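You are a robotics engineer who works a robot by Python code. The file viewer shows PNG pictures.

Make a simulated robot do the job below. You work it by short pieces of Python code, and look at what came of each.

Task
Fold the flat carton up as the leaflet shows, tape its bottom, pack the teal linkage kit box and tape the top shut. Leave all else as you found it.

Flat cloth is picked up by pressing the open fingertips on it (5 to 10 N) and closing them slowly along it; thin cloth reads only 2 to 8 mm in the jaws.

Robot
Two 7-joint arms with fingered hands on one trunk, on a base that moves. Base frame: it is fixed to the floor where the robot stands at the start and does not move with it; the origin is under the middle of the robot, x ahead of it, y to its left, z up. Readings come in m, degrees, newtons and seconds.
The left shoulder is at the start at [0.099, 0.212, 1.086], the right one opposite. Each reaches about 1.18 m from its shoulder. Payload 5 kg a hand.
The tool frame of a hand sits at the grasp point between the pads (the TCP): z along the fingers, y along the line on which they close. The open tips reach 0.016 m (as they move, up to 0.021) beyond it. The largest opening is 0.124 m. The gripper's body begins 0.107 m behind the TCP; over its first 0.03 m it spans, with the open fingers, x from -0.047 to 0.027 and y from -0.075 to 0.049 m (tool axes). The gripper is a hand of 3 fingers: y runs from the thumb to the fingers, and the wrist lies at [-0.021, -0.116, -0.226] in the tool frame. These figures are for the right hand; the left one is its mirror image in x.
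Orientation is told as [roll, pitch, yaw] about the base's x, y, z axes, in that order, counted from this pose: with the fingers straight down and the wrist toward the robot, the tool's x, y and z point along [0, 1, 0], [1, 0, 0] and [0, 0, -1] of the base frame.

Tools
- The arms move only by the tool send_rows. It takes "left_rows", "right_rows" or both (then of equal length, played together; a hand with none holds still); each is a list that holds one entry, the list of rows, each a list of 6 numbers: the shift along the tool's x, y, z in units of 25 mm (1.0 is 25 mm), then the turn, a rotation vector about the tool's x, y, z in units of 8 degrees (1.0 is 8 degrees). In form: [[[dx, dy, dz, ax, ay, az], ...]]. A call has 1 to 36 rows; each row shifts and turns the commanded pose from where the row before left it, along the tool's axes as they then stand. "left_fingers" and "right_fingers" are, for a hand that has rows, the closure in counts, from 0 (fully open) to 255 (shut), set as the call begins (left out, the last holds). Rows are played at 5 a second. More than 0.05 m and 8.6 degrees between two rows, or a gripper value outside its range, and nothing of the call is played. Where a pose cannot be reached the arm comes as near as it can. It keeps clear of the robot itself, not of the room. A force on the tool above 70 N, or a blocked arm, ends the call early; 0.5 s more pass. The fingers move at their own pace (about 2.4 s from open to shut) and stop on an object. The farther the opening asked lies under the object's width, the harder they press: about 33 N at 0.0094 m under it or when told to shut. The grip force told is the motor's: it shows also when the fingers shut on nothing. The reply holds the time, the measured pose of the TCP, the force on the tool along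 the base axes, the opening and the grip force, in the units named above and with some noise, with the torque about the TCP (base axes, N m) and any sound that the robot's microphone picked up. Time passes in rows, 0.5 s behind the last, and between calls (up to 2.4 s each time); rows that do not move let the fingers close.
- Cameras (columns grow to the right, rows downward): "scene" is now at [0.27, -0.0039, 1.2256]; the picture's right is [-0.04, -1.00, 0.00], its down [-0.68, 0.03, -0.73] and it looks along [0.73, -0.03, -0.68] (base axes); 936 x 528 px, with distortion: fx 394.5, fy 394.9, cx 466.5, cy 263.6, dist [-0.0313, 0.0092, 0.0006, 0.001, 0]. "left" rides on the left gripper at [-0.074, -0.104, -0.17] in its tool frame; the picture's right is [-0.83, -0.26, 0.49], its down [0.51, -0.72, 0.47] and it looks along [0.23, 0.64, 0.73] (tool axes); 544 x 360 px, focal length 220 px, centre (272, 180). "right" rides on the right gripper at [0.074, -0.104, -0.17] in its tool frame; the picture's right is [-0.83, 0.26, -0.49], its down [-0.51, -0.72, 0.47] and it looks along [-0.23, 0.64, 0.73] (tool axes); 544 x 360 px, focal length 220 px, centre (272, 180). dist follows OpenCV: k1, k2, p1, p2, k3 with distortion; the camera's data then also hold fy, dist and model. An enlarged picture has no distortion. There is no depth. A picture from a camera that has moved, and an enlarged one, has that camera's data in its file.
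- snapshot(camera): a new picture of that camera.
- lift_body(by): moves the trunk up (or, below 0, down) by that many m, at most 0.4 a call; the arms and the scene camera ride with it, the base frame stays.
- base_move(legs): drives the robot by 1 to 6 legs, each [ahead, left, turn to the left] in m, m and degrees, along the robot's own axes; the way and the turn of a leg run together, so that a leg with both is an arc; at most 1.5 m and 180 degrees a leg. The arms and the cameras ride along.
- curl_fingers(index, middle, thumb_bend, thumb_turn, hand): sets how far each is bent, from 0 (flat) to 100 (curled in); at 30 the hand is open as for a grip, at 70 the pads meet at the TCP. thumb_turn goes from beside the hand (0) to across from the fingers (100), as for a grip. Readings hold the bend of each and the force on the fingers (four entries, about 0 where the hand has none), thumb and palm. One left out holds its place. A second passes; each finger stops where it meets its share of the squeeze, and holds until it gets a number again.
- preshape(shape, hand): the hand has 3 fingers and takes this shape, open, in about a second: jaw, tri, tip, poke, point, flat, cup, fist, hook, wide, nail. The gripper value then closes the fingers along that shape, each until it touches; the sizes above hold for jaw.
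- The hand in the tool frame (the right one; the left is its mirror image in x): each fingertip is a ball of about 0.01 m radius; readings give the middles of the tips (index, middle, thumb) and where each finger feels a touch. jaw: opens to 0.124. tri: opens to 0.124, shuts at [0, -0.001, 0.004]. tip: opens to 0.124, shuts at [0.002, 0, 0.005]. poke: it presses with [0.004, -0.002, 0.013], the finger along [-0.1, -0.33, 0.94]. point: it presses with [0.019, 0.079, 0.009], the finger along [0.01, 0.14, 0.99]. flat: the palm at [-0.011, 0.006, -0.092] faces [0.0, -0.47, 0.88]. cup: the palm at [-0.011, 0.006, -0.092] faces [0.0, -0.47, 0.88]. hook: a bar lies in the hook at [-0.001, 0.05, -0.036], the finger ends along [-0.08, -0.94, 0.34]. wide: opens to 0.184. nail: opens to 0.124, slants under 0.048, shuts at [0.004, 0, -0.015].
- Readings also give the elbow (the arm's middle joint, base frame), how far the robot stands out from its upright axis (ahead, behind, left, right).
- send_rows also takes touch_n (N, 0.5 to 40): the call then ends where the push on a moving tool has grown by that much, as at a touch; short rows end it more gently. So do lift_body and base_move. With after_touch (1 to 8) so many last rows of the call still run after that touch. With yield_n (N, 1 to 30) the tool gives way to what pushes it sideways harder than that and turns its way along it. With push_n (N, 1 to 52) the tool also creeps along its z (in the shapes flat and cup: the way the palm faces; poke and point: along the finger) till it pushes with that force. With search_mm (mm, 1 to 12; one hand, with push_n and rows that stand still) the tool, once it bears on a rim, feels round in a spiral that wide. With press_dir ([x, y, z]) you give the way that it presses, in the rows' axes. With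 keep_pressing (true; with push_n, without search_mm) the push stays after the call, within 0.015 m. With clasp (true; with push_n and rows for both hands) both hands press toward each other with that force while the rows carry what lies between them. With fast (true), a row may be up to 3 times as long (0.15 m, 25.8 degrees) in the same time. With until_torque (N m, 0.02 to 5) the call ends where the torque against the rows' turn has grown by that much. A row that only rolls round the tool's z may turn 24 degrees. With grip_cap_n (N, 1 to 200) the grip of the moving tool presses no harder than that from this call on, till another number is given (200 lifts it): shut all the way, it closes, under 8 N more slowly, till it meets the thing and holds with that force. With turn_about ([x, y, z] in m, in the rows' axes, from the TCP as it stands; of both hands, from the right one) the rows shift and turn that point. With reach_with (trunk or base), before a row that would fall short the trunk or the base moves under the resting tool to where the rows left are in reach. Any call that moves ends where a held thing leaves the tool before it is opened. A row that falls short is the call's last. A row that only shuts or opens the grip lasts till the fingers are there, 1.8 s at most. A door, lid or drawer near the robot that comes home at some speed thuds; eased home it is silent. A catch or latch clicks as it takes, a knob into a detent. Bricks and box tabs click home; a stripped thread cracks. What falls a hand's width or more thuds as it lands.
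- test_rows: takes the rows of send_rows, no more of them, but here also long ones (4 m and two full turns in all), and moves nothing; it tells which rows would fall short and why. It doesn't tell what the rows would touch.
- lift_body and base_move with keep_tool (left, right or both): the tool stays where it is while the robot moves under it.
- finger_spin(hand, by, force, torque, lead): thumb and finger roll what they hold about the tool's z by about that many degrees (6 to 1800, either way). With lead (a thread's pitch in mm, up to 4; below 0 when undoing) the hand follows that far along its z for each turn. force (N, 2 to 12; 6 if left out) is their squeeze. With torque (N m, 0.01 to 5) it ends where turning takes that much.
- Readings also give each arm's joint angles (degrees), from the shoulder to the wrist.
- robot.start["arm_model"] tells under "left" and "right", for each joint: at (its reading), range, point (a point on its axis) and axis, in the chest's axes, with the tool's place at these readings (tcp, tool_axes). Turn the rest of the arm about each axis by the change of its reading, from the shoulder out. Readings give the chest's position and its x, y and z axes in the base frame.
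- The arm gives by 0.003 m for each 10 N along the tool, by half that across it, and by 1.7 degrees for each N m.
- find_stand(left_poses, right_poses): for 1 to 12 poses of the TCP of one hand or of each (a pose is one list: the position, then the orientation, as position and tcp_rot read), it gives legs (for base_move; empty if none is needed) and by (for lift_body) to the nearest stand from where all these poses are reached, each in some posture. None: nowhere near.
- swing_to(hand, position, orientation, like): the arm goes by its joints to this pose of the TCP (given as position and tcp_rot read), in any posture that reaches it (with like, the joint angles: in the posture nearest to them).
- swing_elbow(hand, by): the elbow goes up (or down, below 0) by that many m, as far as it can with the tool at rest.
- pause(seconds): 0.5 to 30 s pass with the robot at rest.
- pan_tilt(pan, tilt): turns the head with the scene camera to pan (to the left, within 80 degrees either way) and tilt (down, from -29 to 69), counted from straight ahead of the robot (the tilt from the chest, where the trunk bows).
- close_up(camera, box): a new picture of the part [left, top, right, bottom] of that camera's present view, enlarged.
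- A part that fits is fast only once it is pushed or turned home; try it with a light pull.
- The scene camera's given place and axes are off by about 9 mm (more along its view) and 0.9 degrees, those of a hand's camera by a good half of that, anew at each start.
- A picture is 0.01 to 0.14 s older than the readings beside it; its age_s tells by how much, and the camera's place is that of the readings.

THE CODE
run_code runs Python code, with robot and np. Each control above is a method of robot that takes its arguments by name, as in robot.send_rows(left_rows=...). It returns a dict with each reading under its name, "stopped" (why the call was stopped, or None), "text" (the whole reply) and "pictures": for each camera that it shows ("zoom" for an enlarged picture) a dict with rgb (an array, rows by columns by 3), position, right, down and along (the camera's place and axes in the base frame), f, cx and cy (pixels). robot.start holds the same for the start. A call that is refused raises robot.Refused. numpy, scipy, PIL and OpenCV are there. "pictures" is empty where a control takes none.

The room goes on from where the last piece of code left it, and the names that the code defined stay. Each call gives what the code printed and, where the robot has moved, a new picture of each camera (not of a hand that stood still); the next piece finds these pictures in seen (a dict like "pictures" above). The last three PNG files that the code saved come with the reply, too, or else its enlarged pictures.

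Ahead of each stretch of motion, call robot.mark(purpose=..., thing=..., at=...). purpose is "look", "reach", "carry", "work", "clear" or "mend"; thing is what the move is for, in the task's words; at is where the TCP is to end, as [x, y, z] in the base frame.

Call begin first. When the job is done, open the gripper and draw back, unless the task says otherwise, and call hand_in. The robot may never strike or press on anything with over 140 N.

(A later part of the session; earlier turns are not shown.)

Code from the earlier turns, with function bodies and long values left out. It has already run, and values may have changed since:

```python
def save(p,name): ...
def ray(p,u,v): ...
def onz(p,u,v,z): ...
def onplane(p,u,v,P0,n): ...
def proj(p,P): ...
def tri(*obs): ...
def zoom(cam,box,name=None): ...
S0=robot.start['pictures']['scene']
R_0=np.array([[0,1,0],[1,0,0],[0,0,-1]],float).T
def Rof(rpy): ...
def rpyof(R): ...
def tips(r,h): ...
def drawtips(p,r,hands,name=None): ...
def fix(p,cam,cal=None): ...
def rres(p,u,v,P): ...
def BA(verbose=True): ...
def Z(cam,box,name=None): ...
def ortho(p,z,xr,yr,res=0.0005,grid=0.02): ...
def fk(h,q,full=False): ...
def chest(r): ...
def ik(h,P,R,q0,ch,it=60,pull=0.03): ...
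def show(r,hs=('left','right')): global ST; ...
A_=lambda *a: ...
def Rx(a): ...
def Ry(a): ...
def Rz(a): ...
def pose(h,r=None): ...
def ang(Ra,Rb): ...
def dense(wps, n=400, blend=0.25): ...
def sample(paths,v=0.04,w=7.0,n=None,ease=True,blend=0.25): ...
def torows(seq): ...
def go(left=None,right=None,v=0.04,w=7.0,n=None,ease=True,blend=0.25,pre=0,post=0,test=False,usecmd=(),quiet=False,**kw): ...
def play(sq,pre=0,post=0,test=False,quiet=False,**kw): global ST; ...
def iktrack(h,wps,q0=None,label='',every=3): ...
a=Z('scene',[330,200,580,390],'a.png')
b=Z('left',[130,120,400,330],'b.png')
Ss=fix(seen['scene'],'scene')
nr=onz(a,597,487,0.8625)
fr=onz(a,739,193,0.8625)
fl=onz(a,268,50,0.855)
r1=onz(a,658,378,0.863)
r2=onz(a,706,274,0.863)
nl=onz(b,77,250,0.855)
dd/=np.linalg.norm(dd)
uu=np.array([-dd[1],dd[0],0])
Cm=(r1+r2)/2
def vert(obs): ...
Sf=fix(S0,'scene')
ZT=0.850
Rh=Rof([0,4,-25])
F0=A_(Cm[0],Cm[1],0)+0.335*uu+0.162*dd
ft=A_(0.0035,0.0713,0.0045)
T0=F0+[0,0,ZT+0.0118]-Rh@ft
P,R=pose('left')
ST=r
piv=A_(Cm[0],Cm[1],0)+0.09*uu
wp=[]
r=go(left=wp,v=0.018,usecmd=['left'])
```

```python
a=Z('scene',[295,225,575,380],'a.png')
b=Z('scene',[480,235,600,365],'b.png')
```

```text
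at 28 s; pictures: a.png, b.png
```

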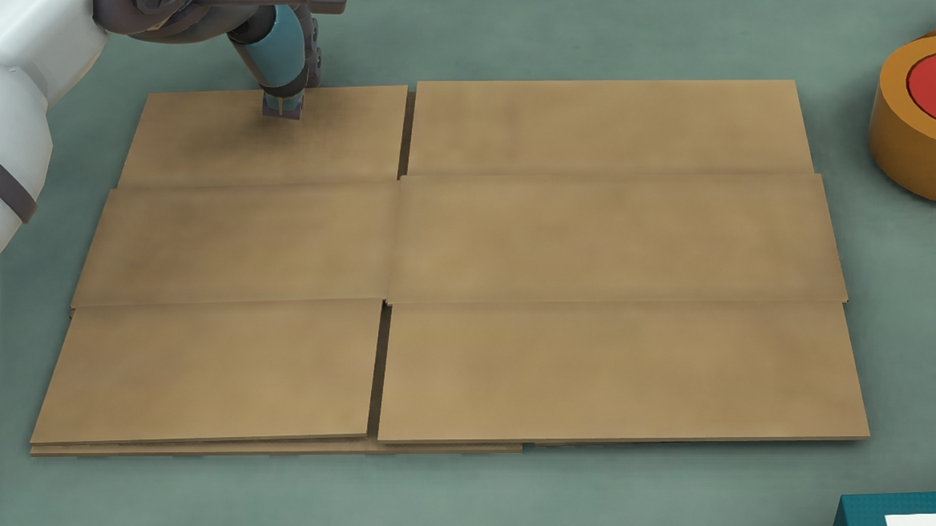

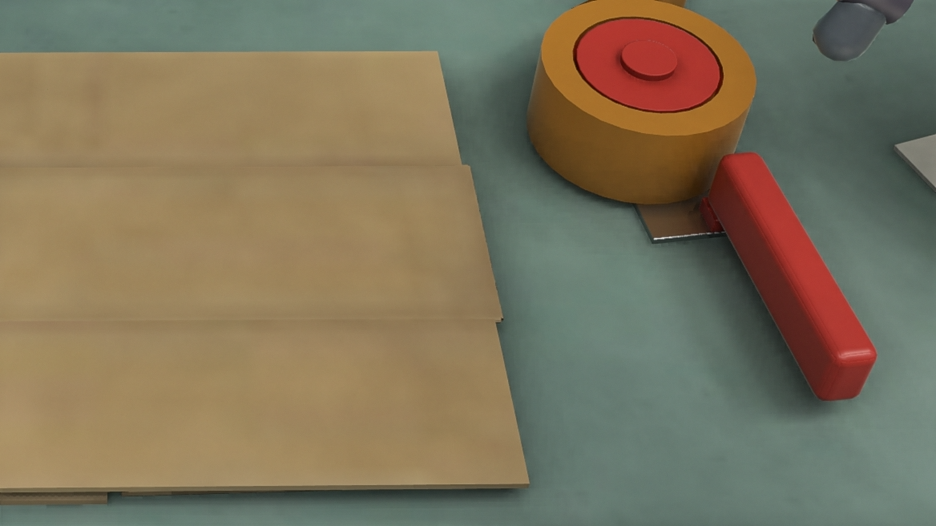

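```python
Ss=fix(seen['scene'],'scene')
zb_=-0.0015
r1=onz(b,503,319,0.865+zb_);r2=onz(b,470,166,0.865+zb_);l1=onz(a,71,307,0.8565+zb_);l2=onz(a,110,189,0.8565+zb_)
Cm=(r1+r2)/2;Am=(l1+l2)/2;print(Cm,Am,np.linalg.norm(Am-Cm));uu=(Am-Cm)*[1,1,0];uu/=np.linalg.norm(uu);dd=A_(uu[1],-uu[0],0);yaw=np.degrees(np.arctan2(dd[1],dd[0]));print(yaw)
print('table left edge',onz(Ss,221,429,ZT+zb_),onz(Ss,260,347,ZT+zb_),onz(Ss,335,192,ZT+zb_))
midR=A_(-0.0165,0.0724,0.0048); midL=A_(0.0152,0.0722,0.0048); idxL=A_(-0.0092,0.0712,0.0036)
RrS=Rz(yaw)@Rx(38)@R_0; RlN=Rz(yaw)@Rx(-60)@R_0
def at(Pw,R,off): return (np.array(Pw,float)-R@off,R)
C0=A_(Cm[0],Cm[1],ZT)
A1=C0+uu*(0.44+0.097)
print('A1',A1)
preR=at(C0-0.03*uu+[0,0,0.05],RrS,midR)
preL=at(A1+0.03*uu+[0,0,0.02],RlN,midL)
P,R=pose('left')
wl=[(P+[0.005,0,0.04],R),(P+[-0.10,0.10,0.07],Rz(yaw)@Rx(-30)@R_0),preL]
go(left=wl,right=[preR],test=True)
iktrack('left',[pose('left')]+wl,label='L');
```

```text
[ 0.9519 -0.0183  0.8635] [0.9681 0.4231 0.855 ] 0.44182462496520764
-2.0915253784205077
table left edge [0.7085 0.521  0.8485] [0.8577 0.5108 0.8485] [1.3627 0.4762 0.8485]
A1 [0.9715 0.5183 0.85  ]
12 rows: every row is in reach
left fingertips at the last pose, as now bent (base frame): [[0.972, 0.536, 0.893], [0.973, 0.548, 0.872], [0.931, 0.557, 0.901]]
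right fingertips at the last pose, as now bent (base frame): [[0.889, -0.03, 0.91], [0.873, -0.081, 0.95], [0.924, -0.02, 0.974]]
L 0 [1.04  0.322 0.87 ] q [ 69.  31. -46.  93.  33. -78.  37.] err 0.000 0.0 elb [0.6  0.62 1.01] wr [0.94 0.35 1.1 ]
L 3 [1.007 0.352 0.931] q [ 71.  44. -48. 101.  49. -70.  45.] err 0.000 0.0 elb [0.57 0.7  1.05] wr [0.9  0.43 1.15]
L 6 [0.935 0.432 0.94 ] q [ 57.  61. -40. 108.  70. -48.  43.] err 0.000 0.0 elb [0.44 0.8  1.09] wr [0.82 0.58 1.12]
L 9 [0.904 0.517 0.906] q [ 36.  62. -21.  98. 108. -41.  11.] err 0.000 0.0 elb [0.36 0.81 1.06] wr [0.8  0.71 1.02]
L 10 [0.9   0.547 0.886] q [ 30.  53.  -9.  91. 112. -50.   3.] err 0.000 0.0 elb [0.35 0.77 1.  ] wr [0.79 0.76 0.98]
at 28 s; pictures: scene
```

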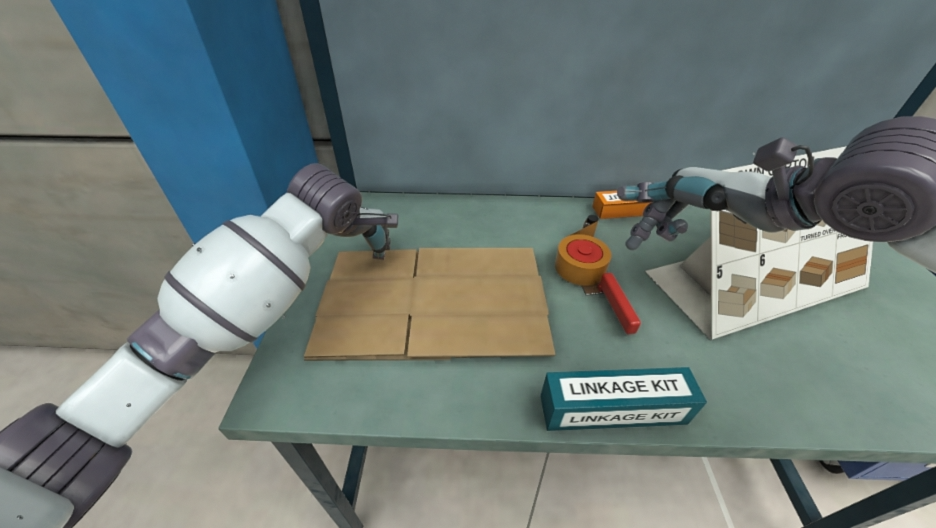

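```python
robot.mark(purpose='reach',thing='flat carton',at=list(preL[0]))
r=robot.curl_fingers(index=93,middle=30,thumb_bend=5,thumb_turn=97,hand='right');ST=r
r=go(left=wl,right=[preR])
print(r['right_bend'],r['right_fingertips']);print(tips(r,'right'),tips(r,'left'))
zoom('scene',[470,200,700,380],'a.png');zoom('scene',[120,200,400,380],'b.png');
```

```text
12 rows
t 32.4 stopped: None
left [0.9012, 0.5459, 0.8868] [-60.0, 0.2, -2.1] F [0.1, 0.1, -0.3] M [-0.03, 0.01, 0.03] w 0.0316 g 0.0 ff [0.0, 0.0, 0.1, 0.1, 0.0, 0.0] q [29.7, 43.8, 2.1, 90.8, 100.1, -60.1, 6.8] elb [0.3519, 0.7259, 0.9466]
right [0.8792, -0.036, 0.9132] [37.8, 0.0, -2.3] F [-1.1, 0.6, -0.9] M [-0.03, 0.0, -0.01] w 0.069 g 0.2 ff [0.1, 0.1, 0.0, 0.0, 0.0, 0.1] q [43.9, 61.0, -32.3, 117.2, -120.8, 43.9, -124.3] elb [0.3937, -0.4422, 1.0563]
left joints allow a turn about the tool's z of : [110.0, -200.0]
right joints allow a turn about the tool's z of : [330.0, -20.0]
[90.0, 30.0, 13.0, 93.0] [[0.007, -0.0194, -0.0482], [-0.0151, 0.072, 0.0047], [0.007, -0.0916, -0.0055]]
[[ 0.8589 -0.0592  0.9556]
 [ 0.9508 -0.0479  0.9002]
 [ 0.7878 -0.0302  0.9218]] [[0.9719 0.5351 0.892 ]
 [0.9734 0.5467 0.871 ]
 [0.9309 0.5565 0.9003]]
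at 32 s; pictures: scene, right, left, a.png, b.png
```

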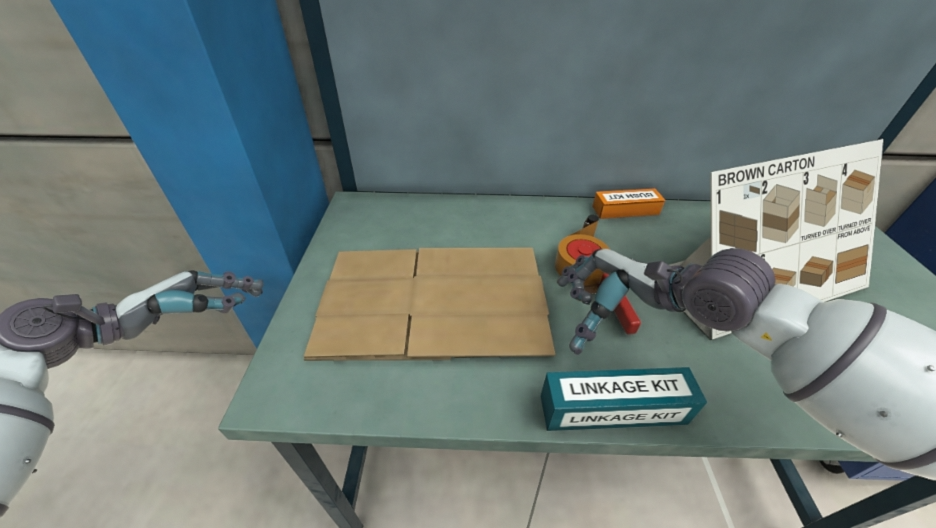

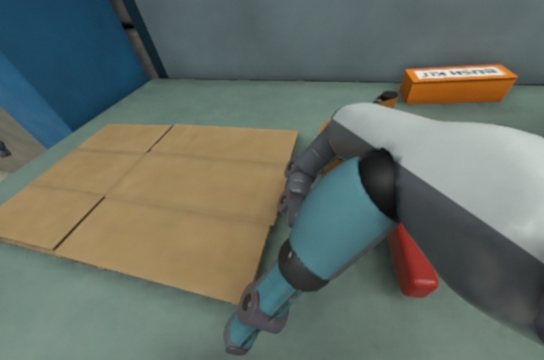

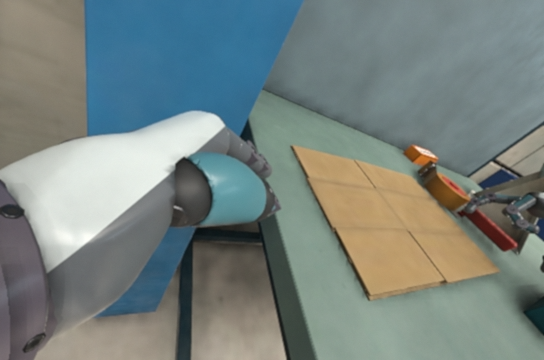

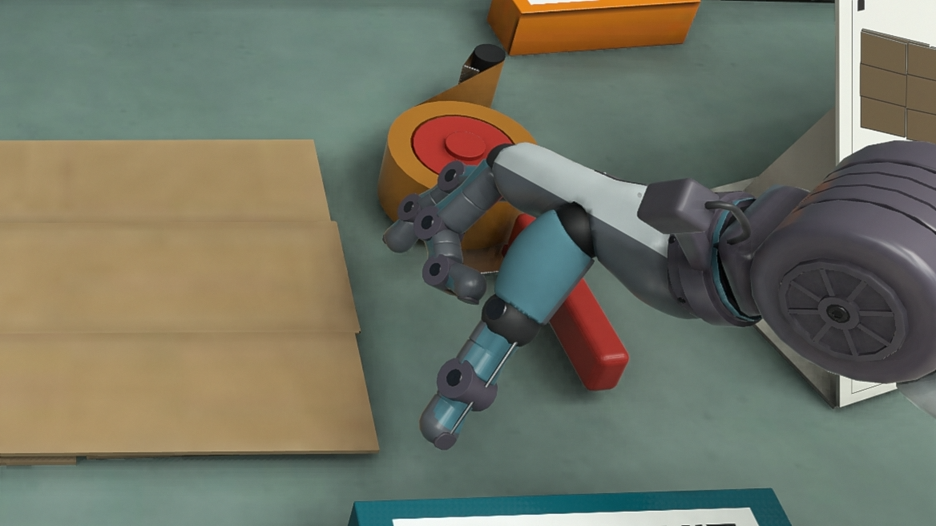

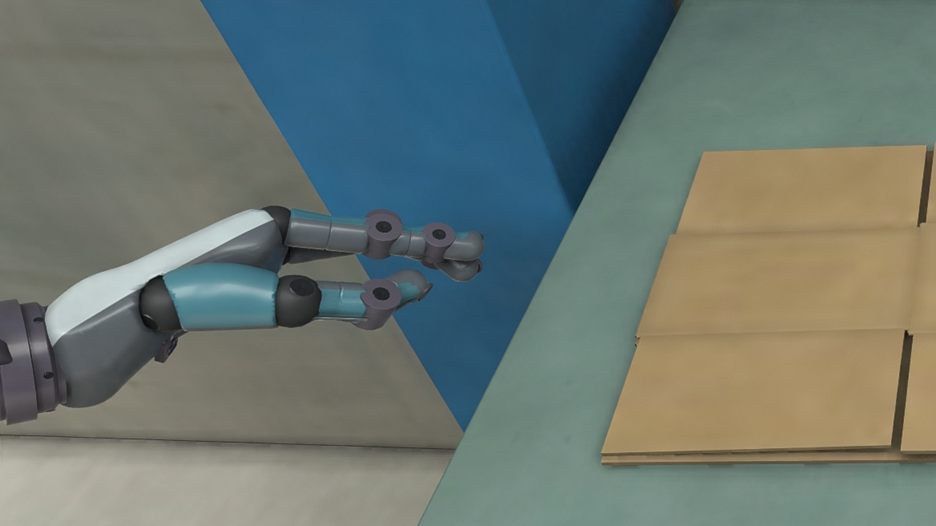

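```python
midR=A_(*ST['right_fingertips'][1]); midL=A_(*ST['left_fingertips'][1]); idxL=A_(*ST['left_fingertips'][0])
robot.mark(purpose='work',thing='flat carton',at=list(at(C0+0.087*uu+[0,0,0.0115],RrS,midR)[0]))
wr=[at(C0-0.02*uu+[0,0,0.014],RrS,midR),at(C0-0.008*uu+[0,0,0.0115],RrS,midR),at(C0+0.087*uu+[0,0,0.0115],RrS,midR)]
wl=[at(A1+0.022*uu+[0,0,-0.003],RlN,midL)]
r=go(left=wl,right=wr,v=0.012)
print(tips(r,'right'),tips(r,'left'))
a=Z('scene',[440,230,600,370],'a.png');b=Z('scene',[220,240,360,370],'b.png');c=Z('left',[200,110,380,280],'c.png')
```

```text
15 rows
t 36.2 stopped: None
left [0.8993, 0.5404, 0.8628] [-59.8, -0.2, -2.1] F [0.7, -0.2, 0.0] M [0.02, -0.01, -0.01] w 0.0316 g 0.0 ff [0.0, 0.1, 0.0, 0.1, 0.1, 0.0] q [29.0, 42.2, 1.8, 89.7, 99.7, -59.4, 4.3] elb [0.3507, 0.7126, 0.9353]
right [0.8834, 0.0794, 0.8736] [37.9, -0.2, -1.9] F [0.0, 0.1, 0.4] M [0.01, -0.01, 0.01] w 0.0748 g 0.1 ff [0.0, 0.0, 0.1, 0.0, 0.0, 0.1] q [45.8, 46.8, -37.6, 117.3, -137.4, 50.8, -116.7] elb [0.4346, -0.3646, 0.9771]
left joints allow a turn about the tool's z of : [100.0, -200.0]
right joints allow a turn about the tool's z of : [320.0, -30.0]
[[0.8659 0.0525 0.9199]
 [0.9537 0.0663 0.8632]
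 [0.7907 0.085  0.8826]] [[0.9699 0.5296 0.8684]
 [0.9716 0.5412 0.8475]
 [0.9289 0.5509 0.8766]]
at 36 s; pictures: scene, right, left, a.png, b.png, c.png
```

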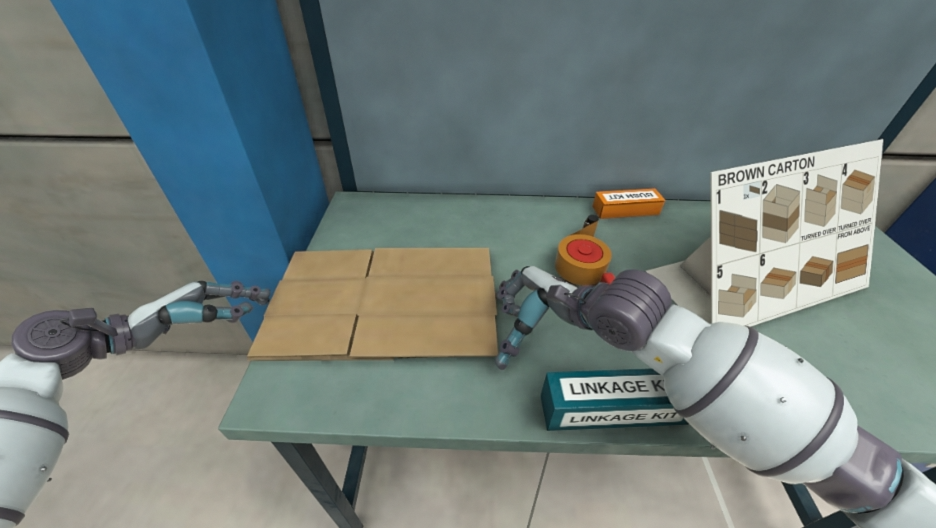

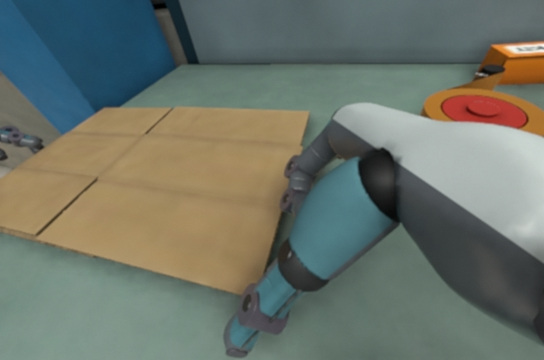

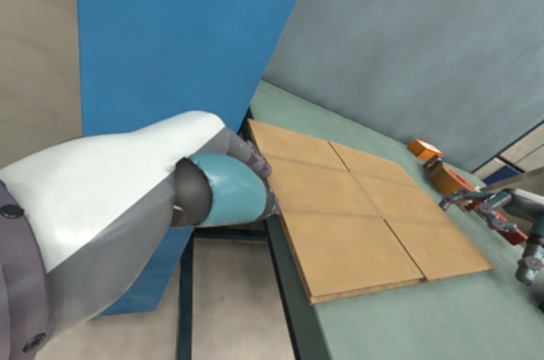

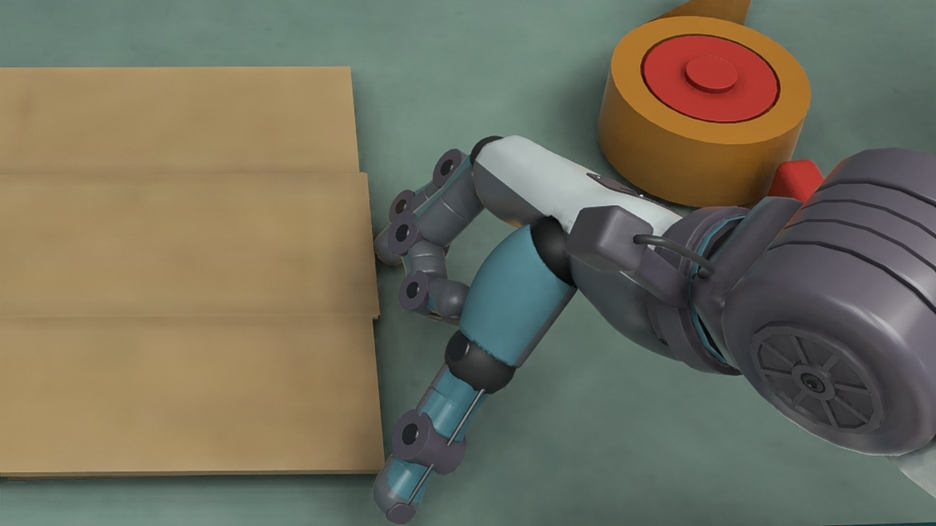

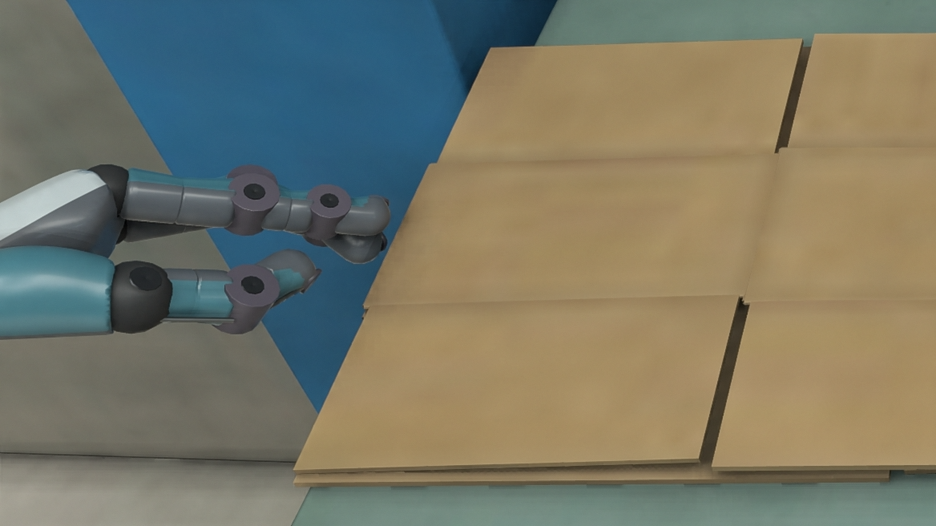

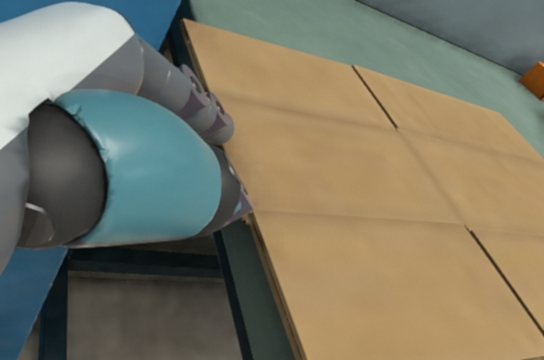

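```python
Lc,Wc,Hc,Fc=0.26,0.18,0.10,0.09
pr=tips(ST,'right')[1]
Cc=A_(pr[0],pr[1],ZT+0.004)+0.0098*uu
def notch(psi,D,beta):
    N=Cc+D*(np.cos(np.radians(psi))*uu+np.sin(np.radians(psi))*A_(0,0,1))
    R=Rz(yaw)@Rx(-beta)@R_0
    return at(N+0.0095*uu-A_(0,0,0.0065),R,midL)
robot.mark(purpose='work',thing='flat carton',at=list(notch(12,0.436,58)[0]))
r=go(left=[notch(-0.2,0.4405,60)],right=[at(A_(pr[0],pr[1],ZT+0.0105),RrS,midR)],v=0.005,post=2)
print(tips(r,'left'))
```

```text
8 rows
t 38.4 stopped: None
left [0.9002, 0.5254, 0.8617] [-59.7, 0.2, -2.0] F [0.6, -0.4, -0.2] M [-0.01, -0.03, 0.06] w 0.0316 g 0.0 ff [0.2, 0.5, 0.1, 0.0, 0.1, 0.0] q [28.9, 41.9, 0.8, 91.1, 98.3, -58.4, 6.2] elb [0.3474, 0.7109, 0.932]
right [0.8825, 0.0792, 0.8748] [37.9, -0.4, -1.9] F [0.6, 0.9, 1.8] M [-0.01, -0.13, 0.01] w 0.0751 g 1.1 ff [0.0, 1.7, 0.0, 0.0, 0.0, 0.0] q [45.6, 47.1, -37.4, 117.5, -137.3, 50.6, -116.8] elb [0.4346, -0.3698, 0.9761]
left_mean force : [0.26, 0.82, -0.06]
left_touch : [None, [0.0076, 0.0728, 0.0096], None]
right_mean force : [0.37, -0.44, 1.79]
right_touch : [None, [-0.0208, 0.07, 0.0153], None]
left joints allow a turn about the tool's z of : [110.0, -190.0]
right joints allow a turn about the tool's z of : [320.0, -30.0]
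[[0.9709 0.5147 0.8668]
 [0.9726 0.5275 0.8456]
 [0.9298 0.5359 0.8753]]
at 38 s; pictures: scene, left
```

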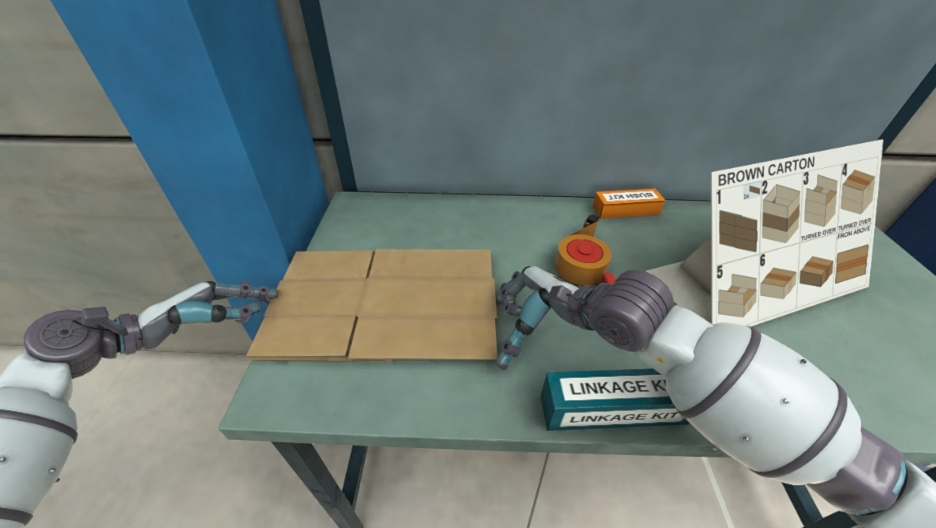

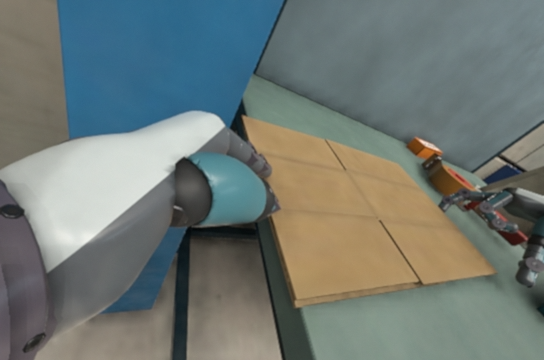

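```python
r=go(left=[notch(0.8,0.4375,60),notch(6,0.436,59),notch(13,0.432,57)],v=0.012,post=3,usecmd=['left'])
print(r['right_finger forces'],r['right_force'])
zoom('scene',[200,150,560,380],'a.png');
```

```text
14 rows
t 41.7 stopped: None
left [0.8981, 0.507, 0.961] [-57.2, 0.3, -1.8] F [0.8, 1.9, -0.9] M [-0.04, 0.03, 0.11] w 0.032 g 3.2 ff [2.3, 3.1, 0.0, 0.0, 0.1, 0.1] q [31.2, 48.1, 0.2, 101.3, 94.7, -57.7, 20.1] elb [0.3585, 0.7468, 0.9711]
left_mean force : [0.07, 1.92, 0.03]
left_touch : [[-0.0023, 0.073, 0.0073], [0.0089, 0.0749, -0.003], None]
right_mean force : [-0.22, -1.86, 0.39]
right_touch : [None, [-0.012, 0.0631, 0.0188], None]
left joints allow a turn about the tool's z of : [170.0, -170.0]
[0.0, 3.6, 0.0, 0.0, 0.1, 0.0] [0.3, -1.2, 1.2]
at 42 s; pictures: scene, left, a.png
```

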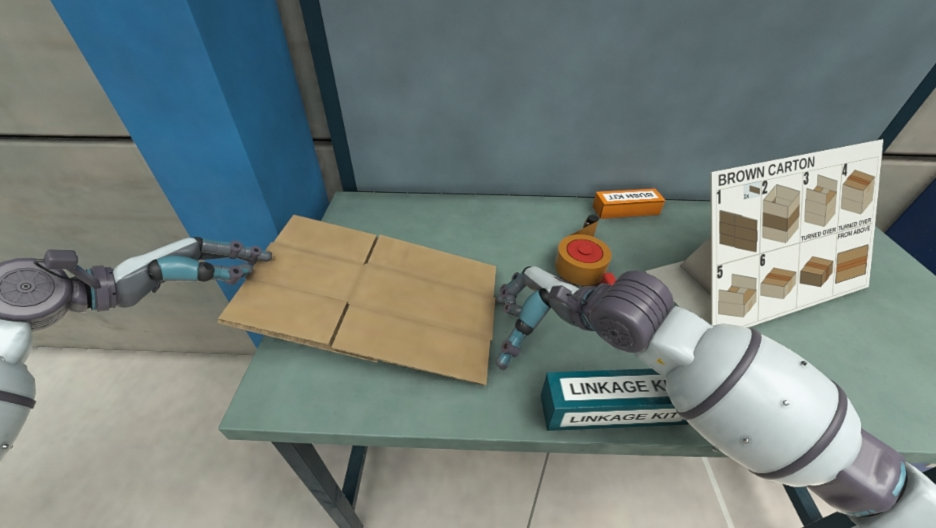

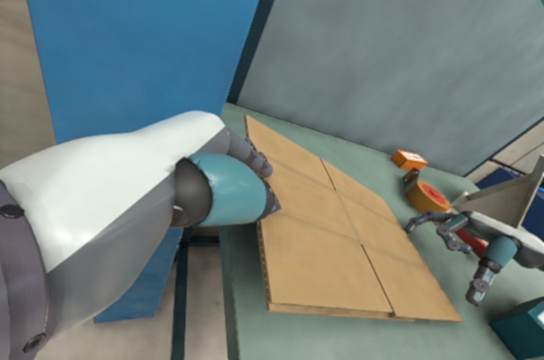

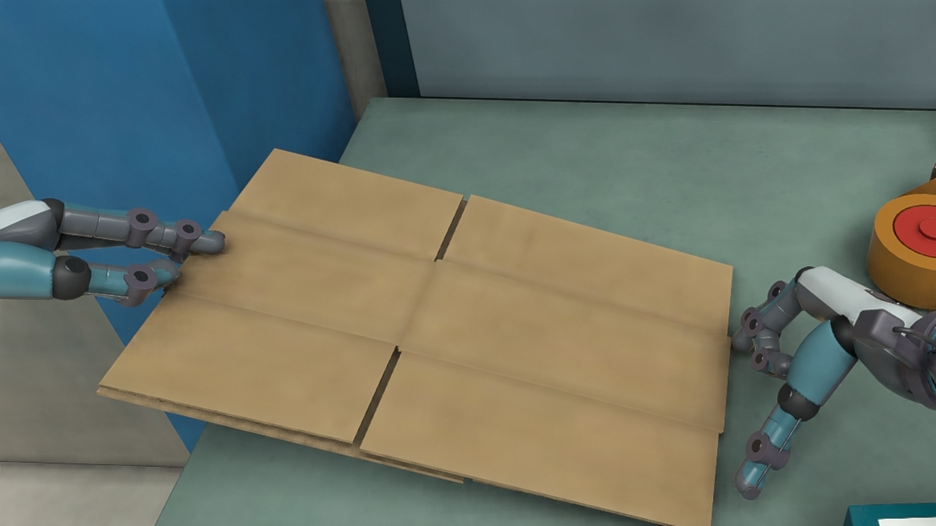

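```python
print(ST['right_bend'],ST['right_fingertips'],ST['left_bend'],ST['left_fingertips']);print(tips(ST,'right'),tips(ST,'left'))
a=Z('scene',[460,255,560,335],'a.png');b=Z('scene',[215,215,315,300],'b.png');c=Z('right',[220,120,340,260],'c.png')
```

```text
[93.0, 36.0, 9.0, 92.0] [[0.0068, -0.0164, -0.0535], [-0.0123, 0.0617, 0.0067], [0.0083, -0.0929, -0.0065]] [31.0, 30.0, 100.0, 84.0] [[-0.0088, 0.071, 0.0044], [0.0175, 0.0715, 0.0044], [-0.006, 0.0292, -0.0169]]
[[0.8647 0.0519 0.9206]
 [0.9439 0.0705 0.8618]
 [0.7898 0.0855 0.8843]] [[0.9688 0.4963 0.9656]
 [0.9697 0.5105 0.9435]
 [0.9277 0.517  0.975 ]]
at 42 s; pictures: a.png, b.png, c.png
```

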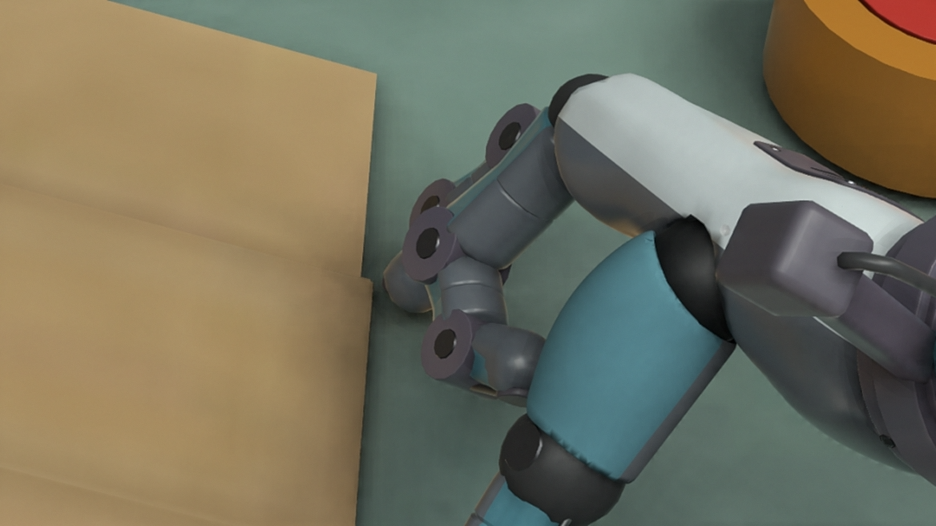

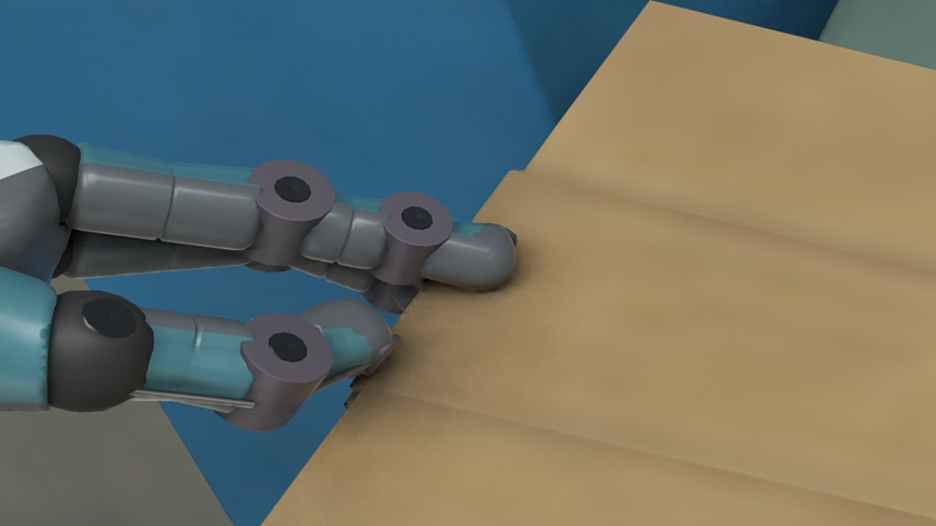

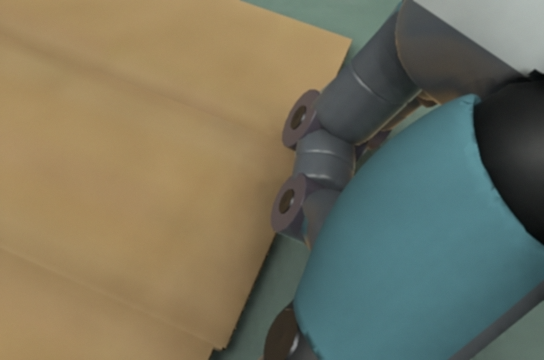

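```python
z=Z('scene',[200,150,560,400],'a.png')
e1=onz(a,371,281,0.8565+zb_)
print('C far',e1)
a2=Z('scene',[440,250,540,395],'b.png')
```

```text
C far [0.9537 0.079  0.855 ]
at 42 s; pictures: a.png, b.png
```

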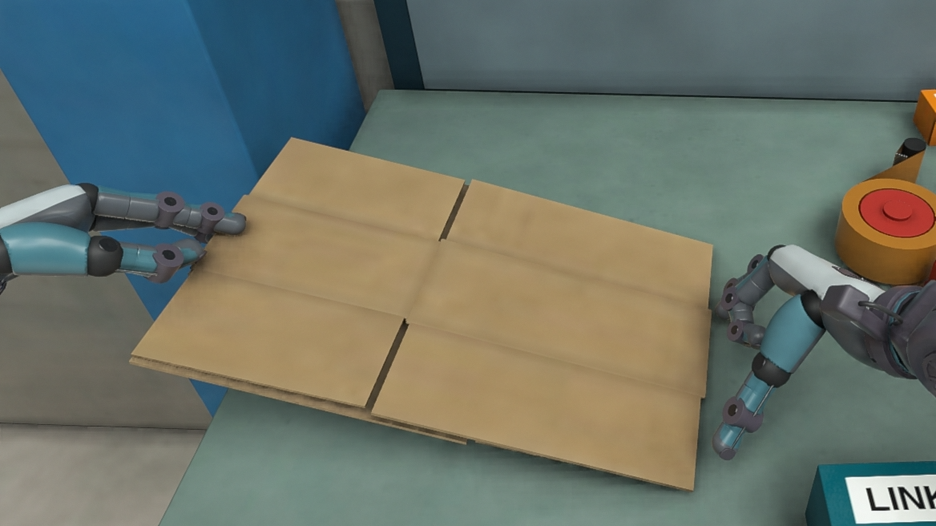

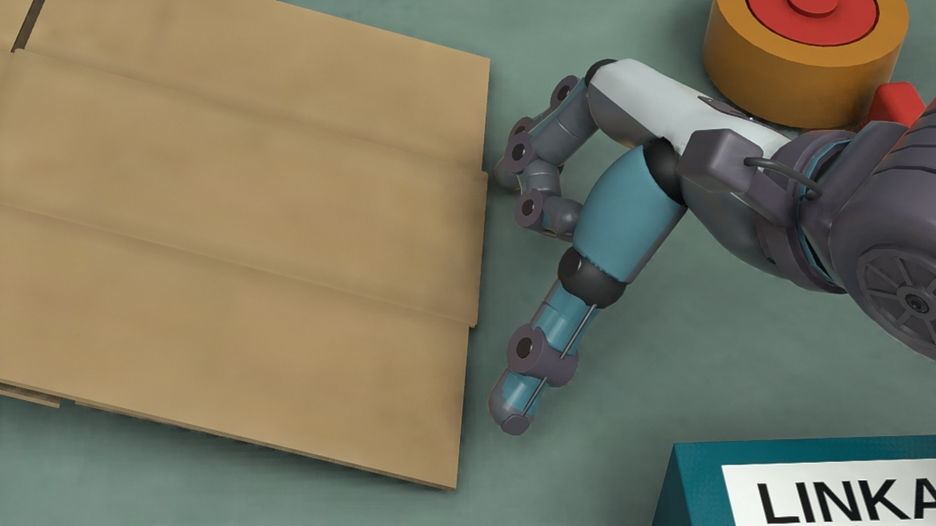

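```python
e1=onz(a2,488,172,0.8565+zb_);e2=onz(a2,477,326,0.8565+zb_);e3=onz(a2,490,58,0.8565+zb_);e4=onz(a2,456,488,0.8565+zb_)
print(e1,e2,e3,e4)
dd=(e3-e4)*[1,1,0];dd/=np.linalg.norm(dd);uu=A_(-dd[1],dd[0],0);yaw=np.degrees(np.arctan2(dd[1],dd[0]));print(yaw)
Cc=(e1+e2)/2;Cc[2]=ZT+0.003
P,R=pose('left');gp=A_(0.004,0.072,-0.003);G=P+R@gp
v_=G-Cc;print('grip rel',v_@uu,v_@dd,v_[2],np.hypot(v_@uu,v_[2]),np.degrees(np.arctan2(v_[2],v_@uu)))
gd=v_@dd;D0=np.hypot(v_@uu,v_[2])
def wedge(psi,D,gam):
    N=Cc+gd*dd+D*(np.cos(np.radians(psi))*uu+np.sin(np.radians(psi))*A_(0,0,1))
    return at(N,Rz(yaw)@Rx(-(90-psi-gam))@R_0,gp)
wl=[wedge(p,D0,g) for p,g in [(22,18),(32,16),(42,14),(52,12),(62,10),(72,8)]]
go(left=wl+[wedge(70,0.35,5),wedge(66,0.275,5)],test=True)
iktrack('left',[pose('left')]+wl+[wedge(70,0.35,5),wedge(66,0.275,5)],label='L');
```

```text
[0.9543 0.0785 0.855 ] [0.8522 0.0942 0.855 ] [1.0453 0.0681 0.855 ] [0.7642 0.1121 0.855 ]
-8.885187921988294
grip rel 0.428341859997619 0.0007867700617256685 0.10588589263331305 0.4412352788308901 13.885125922738291
18 rows: every row is in reach
left fingertips at the last pose, as now bent (base frame): [[0.916, 0.18, 1.1], [0.921, 0.204, 1.091], [0.876, 0.196, 1.119]]
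L 0 [0.898 0.507 0.961] q [ 31.  47.   1. 101.  94. -59.  20.] err 0.000 0.0 elb [0.36 0.75 0.97] wr [0.79 0.71 1.07]
L 3 [0.892 0.473 1.07 ] q [ 46.  57.  -9. 109.  90. -65.  29.] err 0.000 0.0 elb [0.41 0.79 1.05] wr [0.8  0.66 1.22]
L 6 [0.881 0.404 1.161] q [ 70.  61. -28. 118.  82. -71.  46.] err 0.000 0.0 elb [0.48 0.8  1.13] wr [0.79 0.56 1.34]
L 9 [0.867 0.315 1.231] q [100.  55. -52. 121.  77. -80.  60.] err 0.000 0.0 elb [0.57 0.77 1.23] wr [0.77 0.43 1.44]
L 12 [0.852 0.22  1.255] q [121.  45. -72. 121.  76. -83.  71.] err 0.000 0.0 elb [0.63 0.71 1.34] wr [0.75 0.3  1.47]
L 15 [0.85  0.206 1.141] q [110.  48. -76. 126.  65. -73.  77.] err 0.000 0.0 elb [0.62 0.73 1.27] wr [0.75 0.31 1.35]
L 16 [0.849 0.203 1.103] q [105.  49. -77. 127.  60. -70.  78.] err 0.000 0.0 elb [0.62 0.73 1.24] wr [0.75 0.31 1.31]
at 42 s; pictures: scene
```

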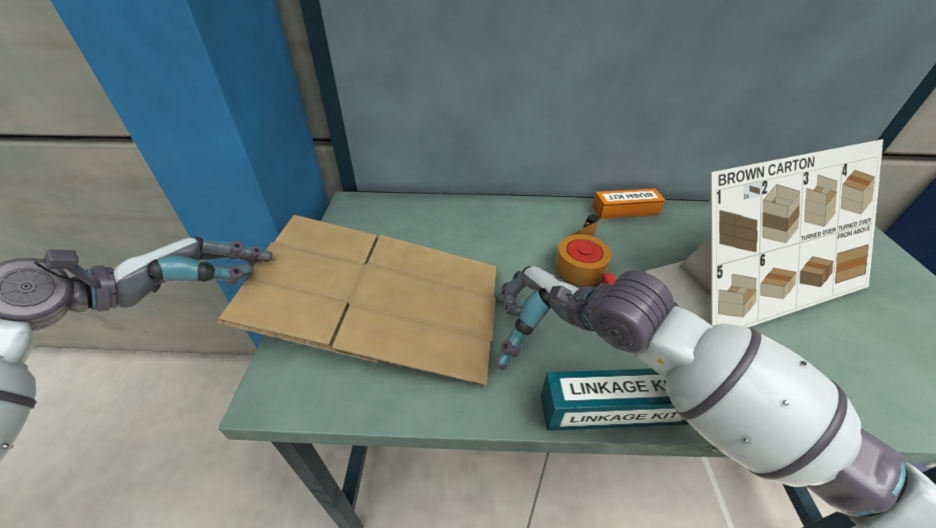

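```python
robot.mark(purpose='work',thing='flat carton',at=list(wl[-1][0]))
Pr,Rr=pose('right')
wr=[(Pr+[0,-0.003,0.002],RrS),at(A_(Cc[0],Cc[1],ZT+0.0145)-0.0155*uu,RrS,midR)]
r=go(left=[wedge(16,D0,19)],right=wr,v=0.02,quiet=True)
r=go(left=wl,v=0.025,post=2,usecmd=['left'])
print(r['right_finger forces'],r['right_force'],r['left_fingertips'])
```

```text
22 rows
t 48.4 stopped: None
left [0.8506, 0.2247, 1.2689] [-9.9, -0.3, -8.9] F [-0.7, -0.2, -0.3] M [-0.01, 0.04, 0.01] w 0.0311 g 0.9 ff [1.3, 1.4, 0.0, 0.0, 0.0, 0.0] q [103.4, 37.2, -49.1, 120.9, 67.6, -101.6, 65.0] elb [0.675, 0.6591, 1.2352]
left_mean force : [-0.14, -0.11, -0.63]
left_touch : [[-0.0013, 0.0702, 0.0063], [0.0086, 0.0751, -0.0022], None]
right_mean force : [0.1, -0.37, -0.05]
left joints allow a turn about the tool's z of : [220.0, -140.0]
[0.1, 0.1, 0.1, 0.1, 0.1, 0.0] [0.0, -0.4, 0.2] [[-0.0094, 0.0695, 0.004], [0.0161, 0.0724, 0.0049], [-0.006, 0.0292, -0.0169]]
at 48 s; pictures: scene, right, left
```

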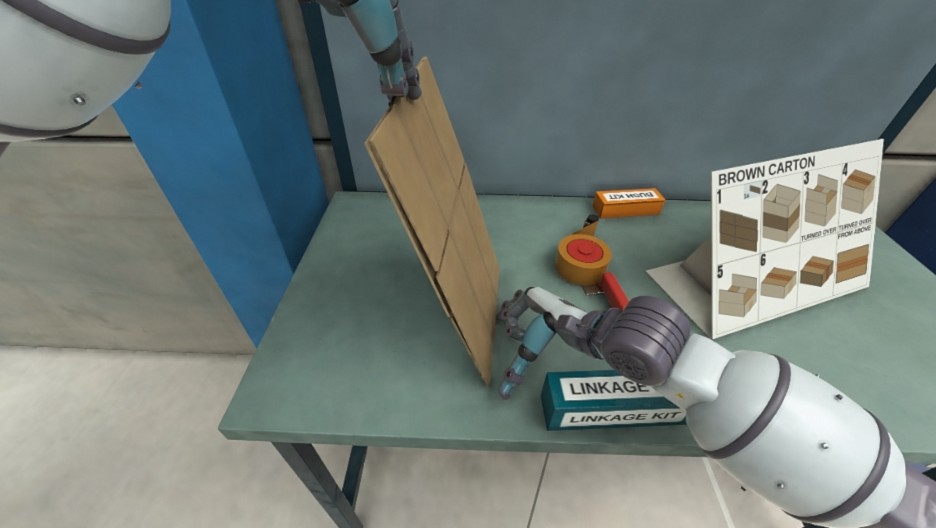

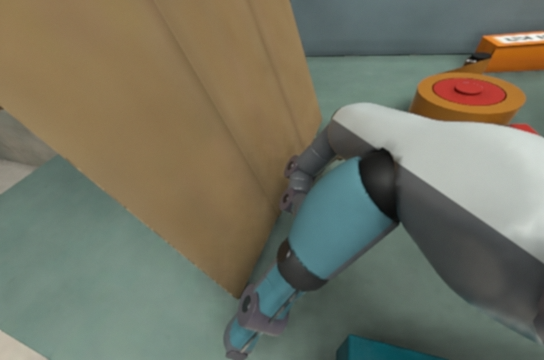

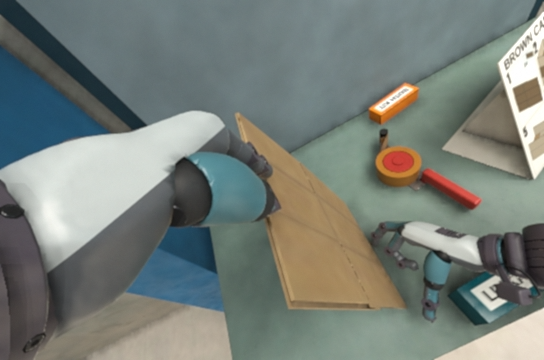

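```python
robot.mark(purpose='work',thing='flat carton',at=list(wedge(72,D0-0.02,5)[0]))
r=go(left=[wedge(72,D0-0.022,5)],v=0.003,post=2,usecmd=['left'],touch_n=15,ease=False)
print(r['right_finger forces'],r['right_force'],r['left_fingertips'],r['left_bend'])
zoom('scene',[330,0,480,150],'a.png');
```

```text
10 rows
t 50.4 stopped: stopped in row 7 (left hand): the force on the tool changed by as much as was asked; the commanded pose now lies on the row's line, as far along as the tool got
left [0.8504, 0.2209, 1.2618] [-11.7, -0.9, -8.2] F [-0.2, 0.8, 1.8] M [-0.01, -0.13, 0.08] w 0.0342 g 1.4 ff [1.6, 1.7, 0.0, 0.0, 0.1, 0.0] q [101.9, 37.6, -48.5, 121.8, 66.6, -100.2, 66.3] elb [0.6688, 0.661, 1.224]
left_touch : [[-0.0017, 0.0721, 0.0037], [0.0082, 0.0766, -0.007], None]
left joints allow a turn about the tool's z of : [220.0, -150.0]
stopped in row 7 (left hand) : the force on the tool changed by as much as was asked; the commanded pose now lies on the row's line, as far along as the tool got
[0.0, 0.1, 0.0, 0.0, 0.1, 0.1] [-0.2, 0.4, 0.7] [[-0.0092, 0.0721, 0.0034], [0.017, 0.0719, 0.0047], [-0.015, 0.0259, -0.0151]] [31.0, 30.0, 100.0, 76.0]
at 50 s; pictures: scene, left, a.png
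```

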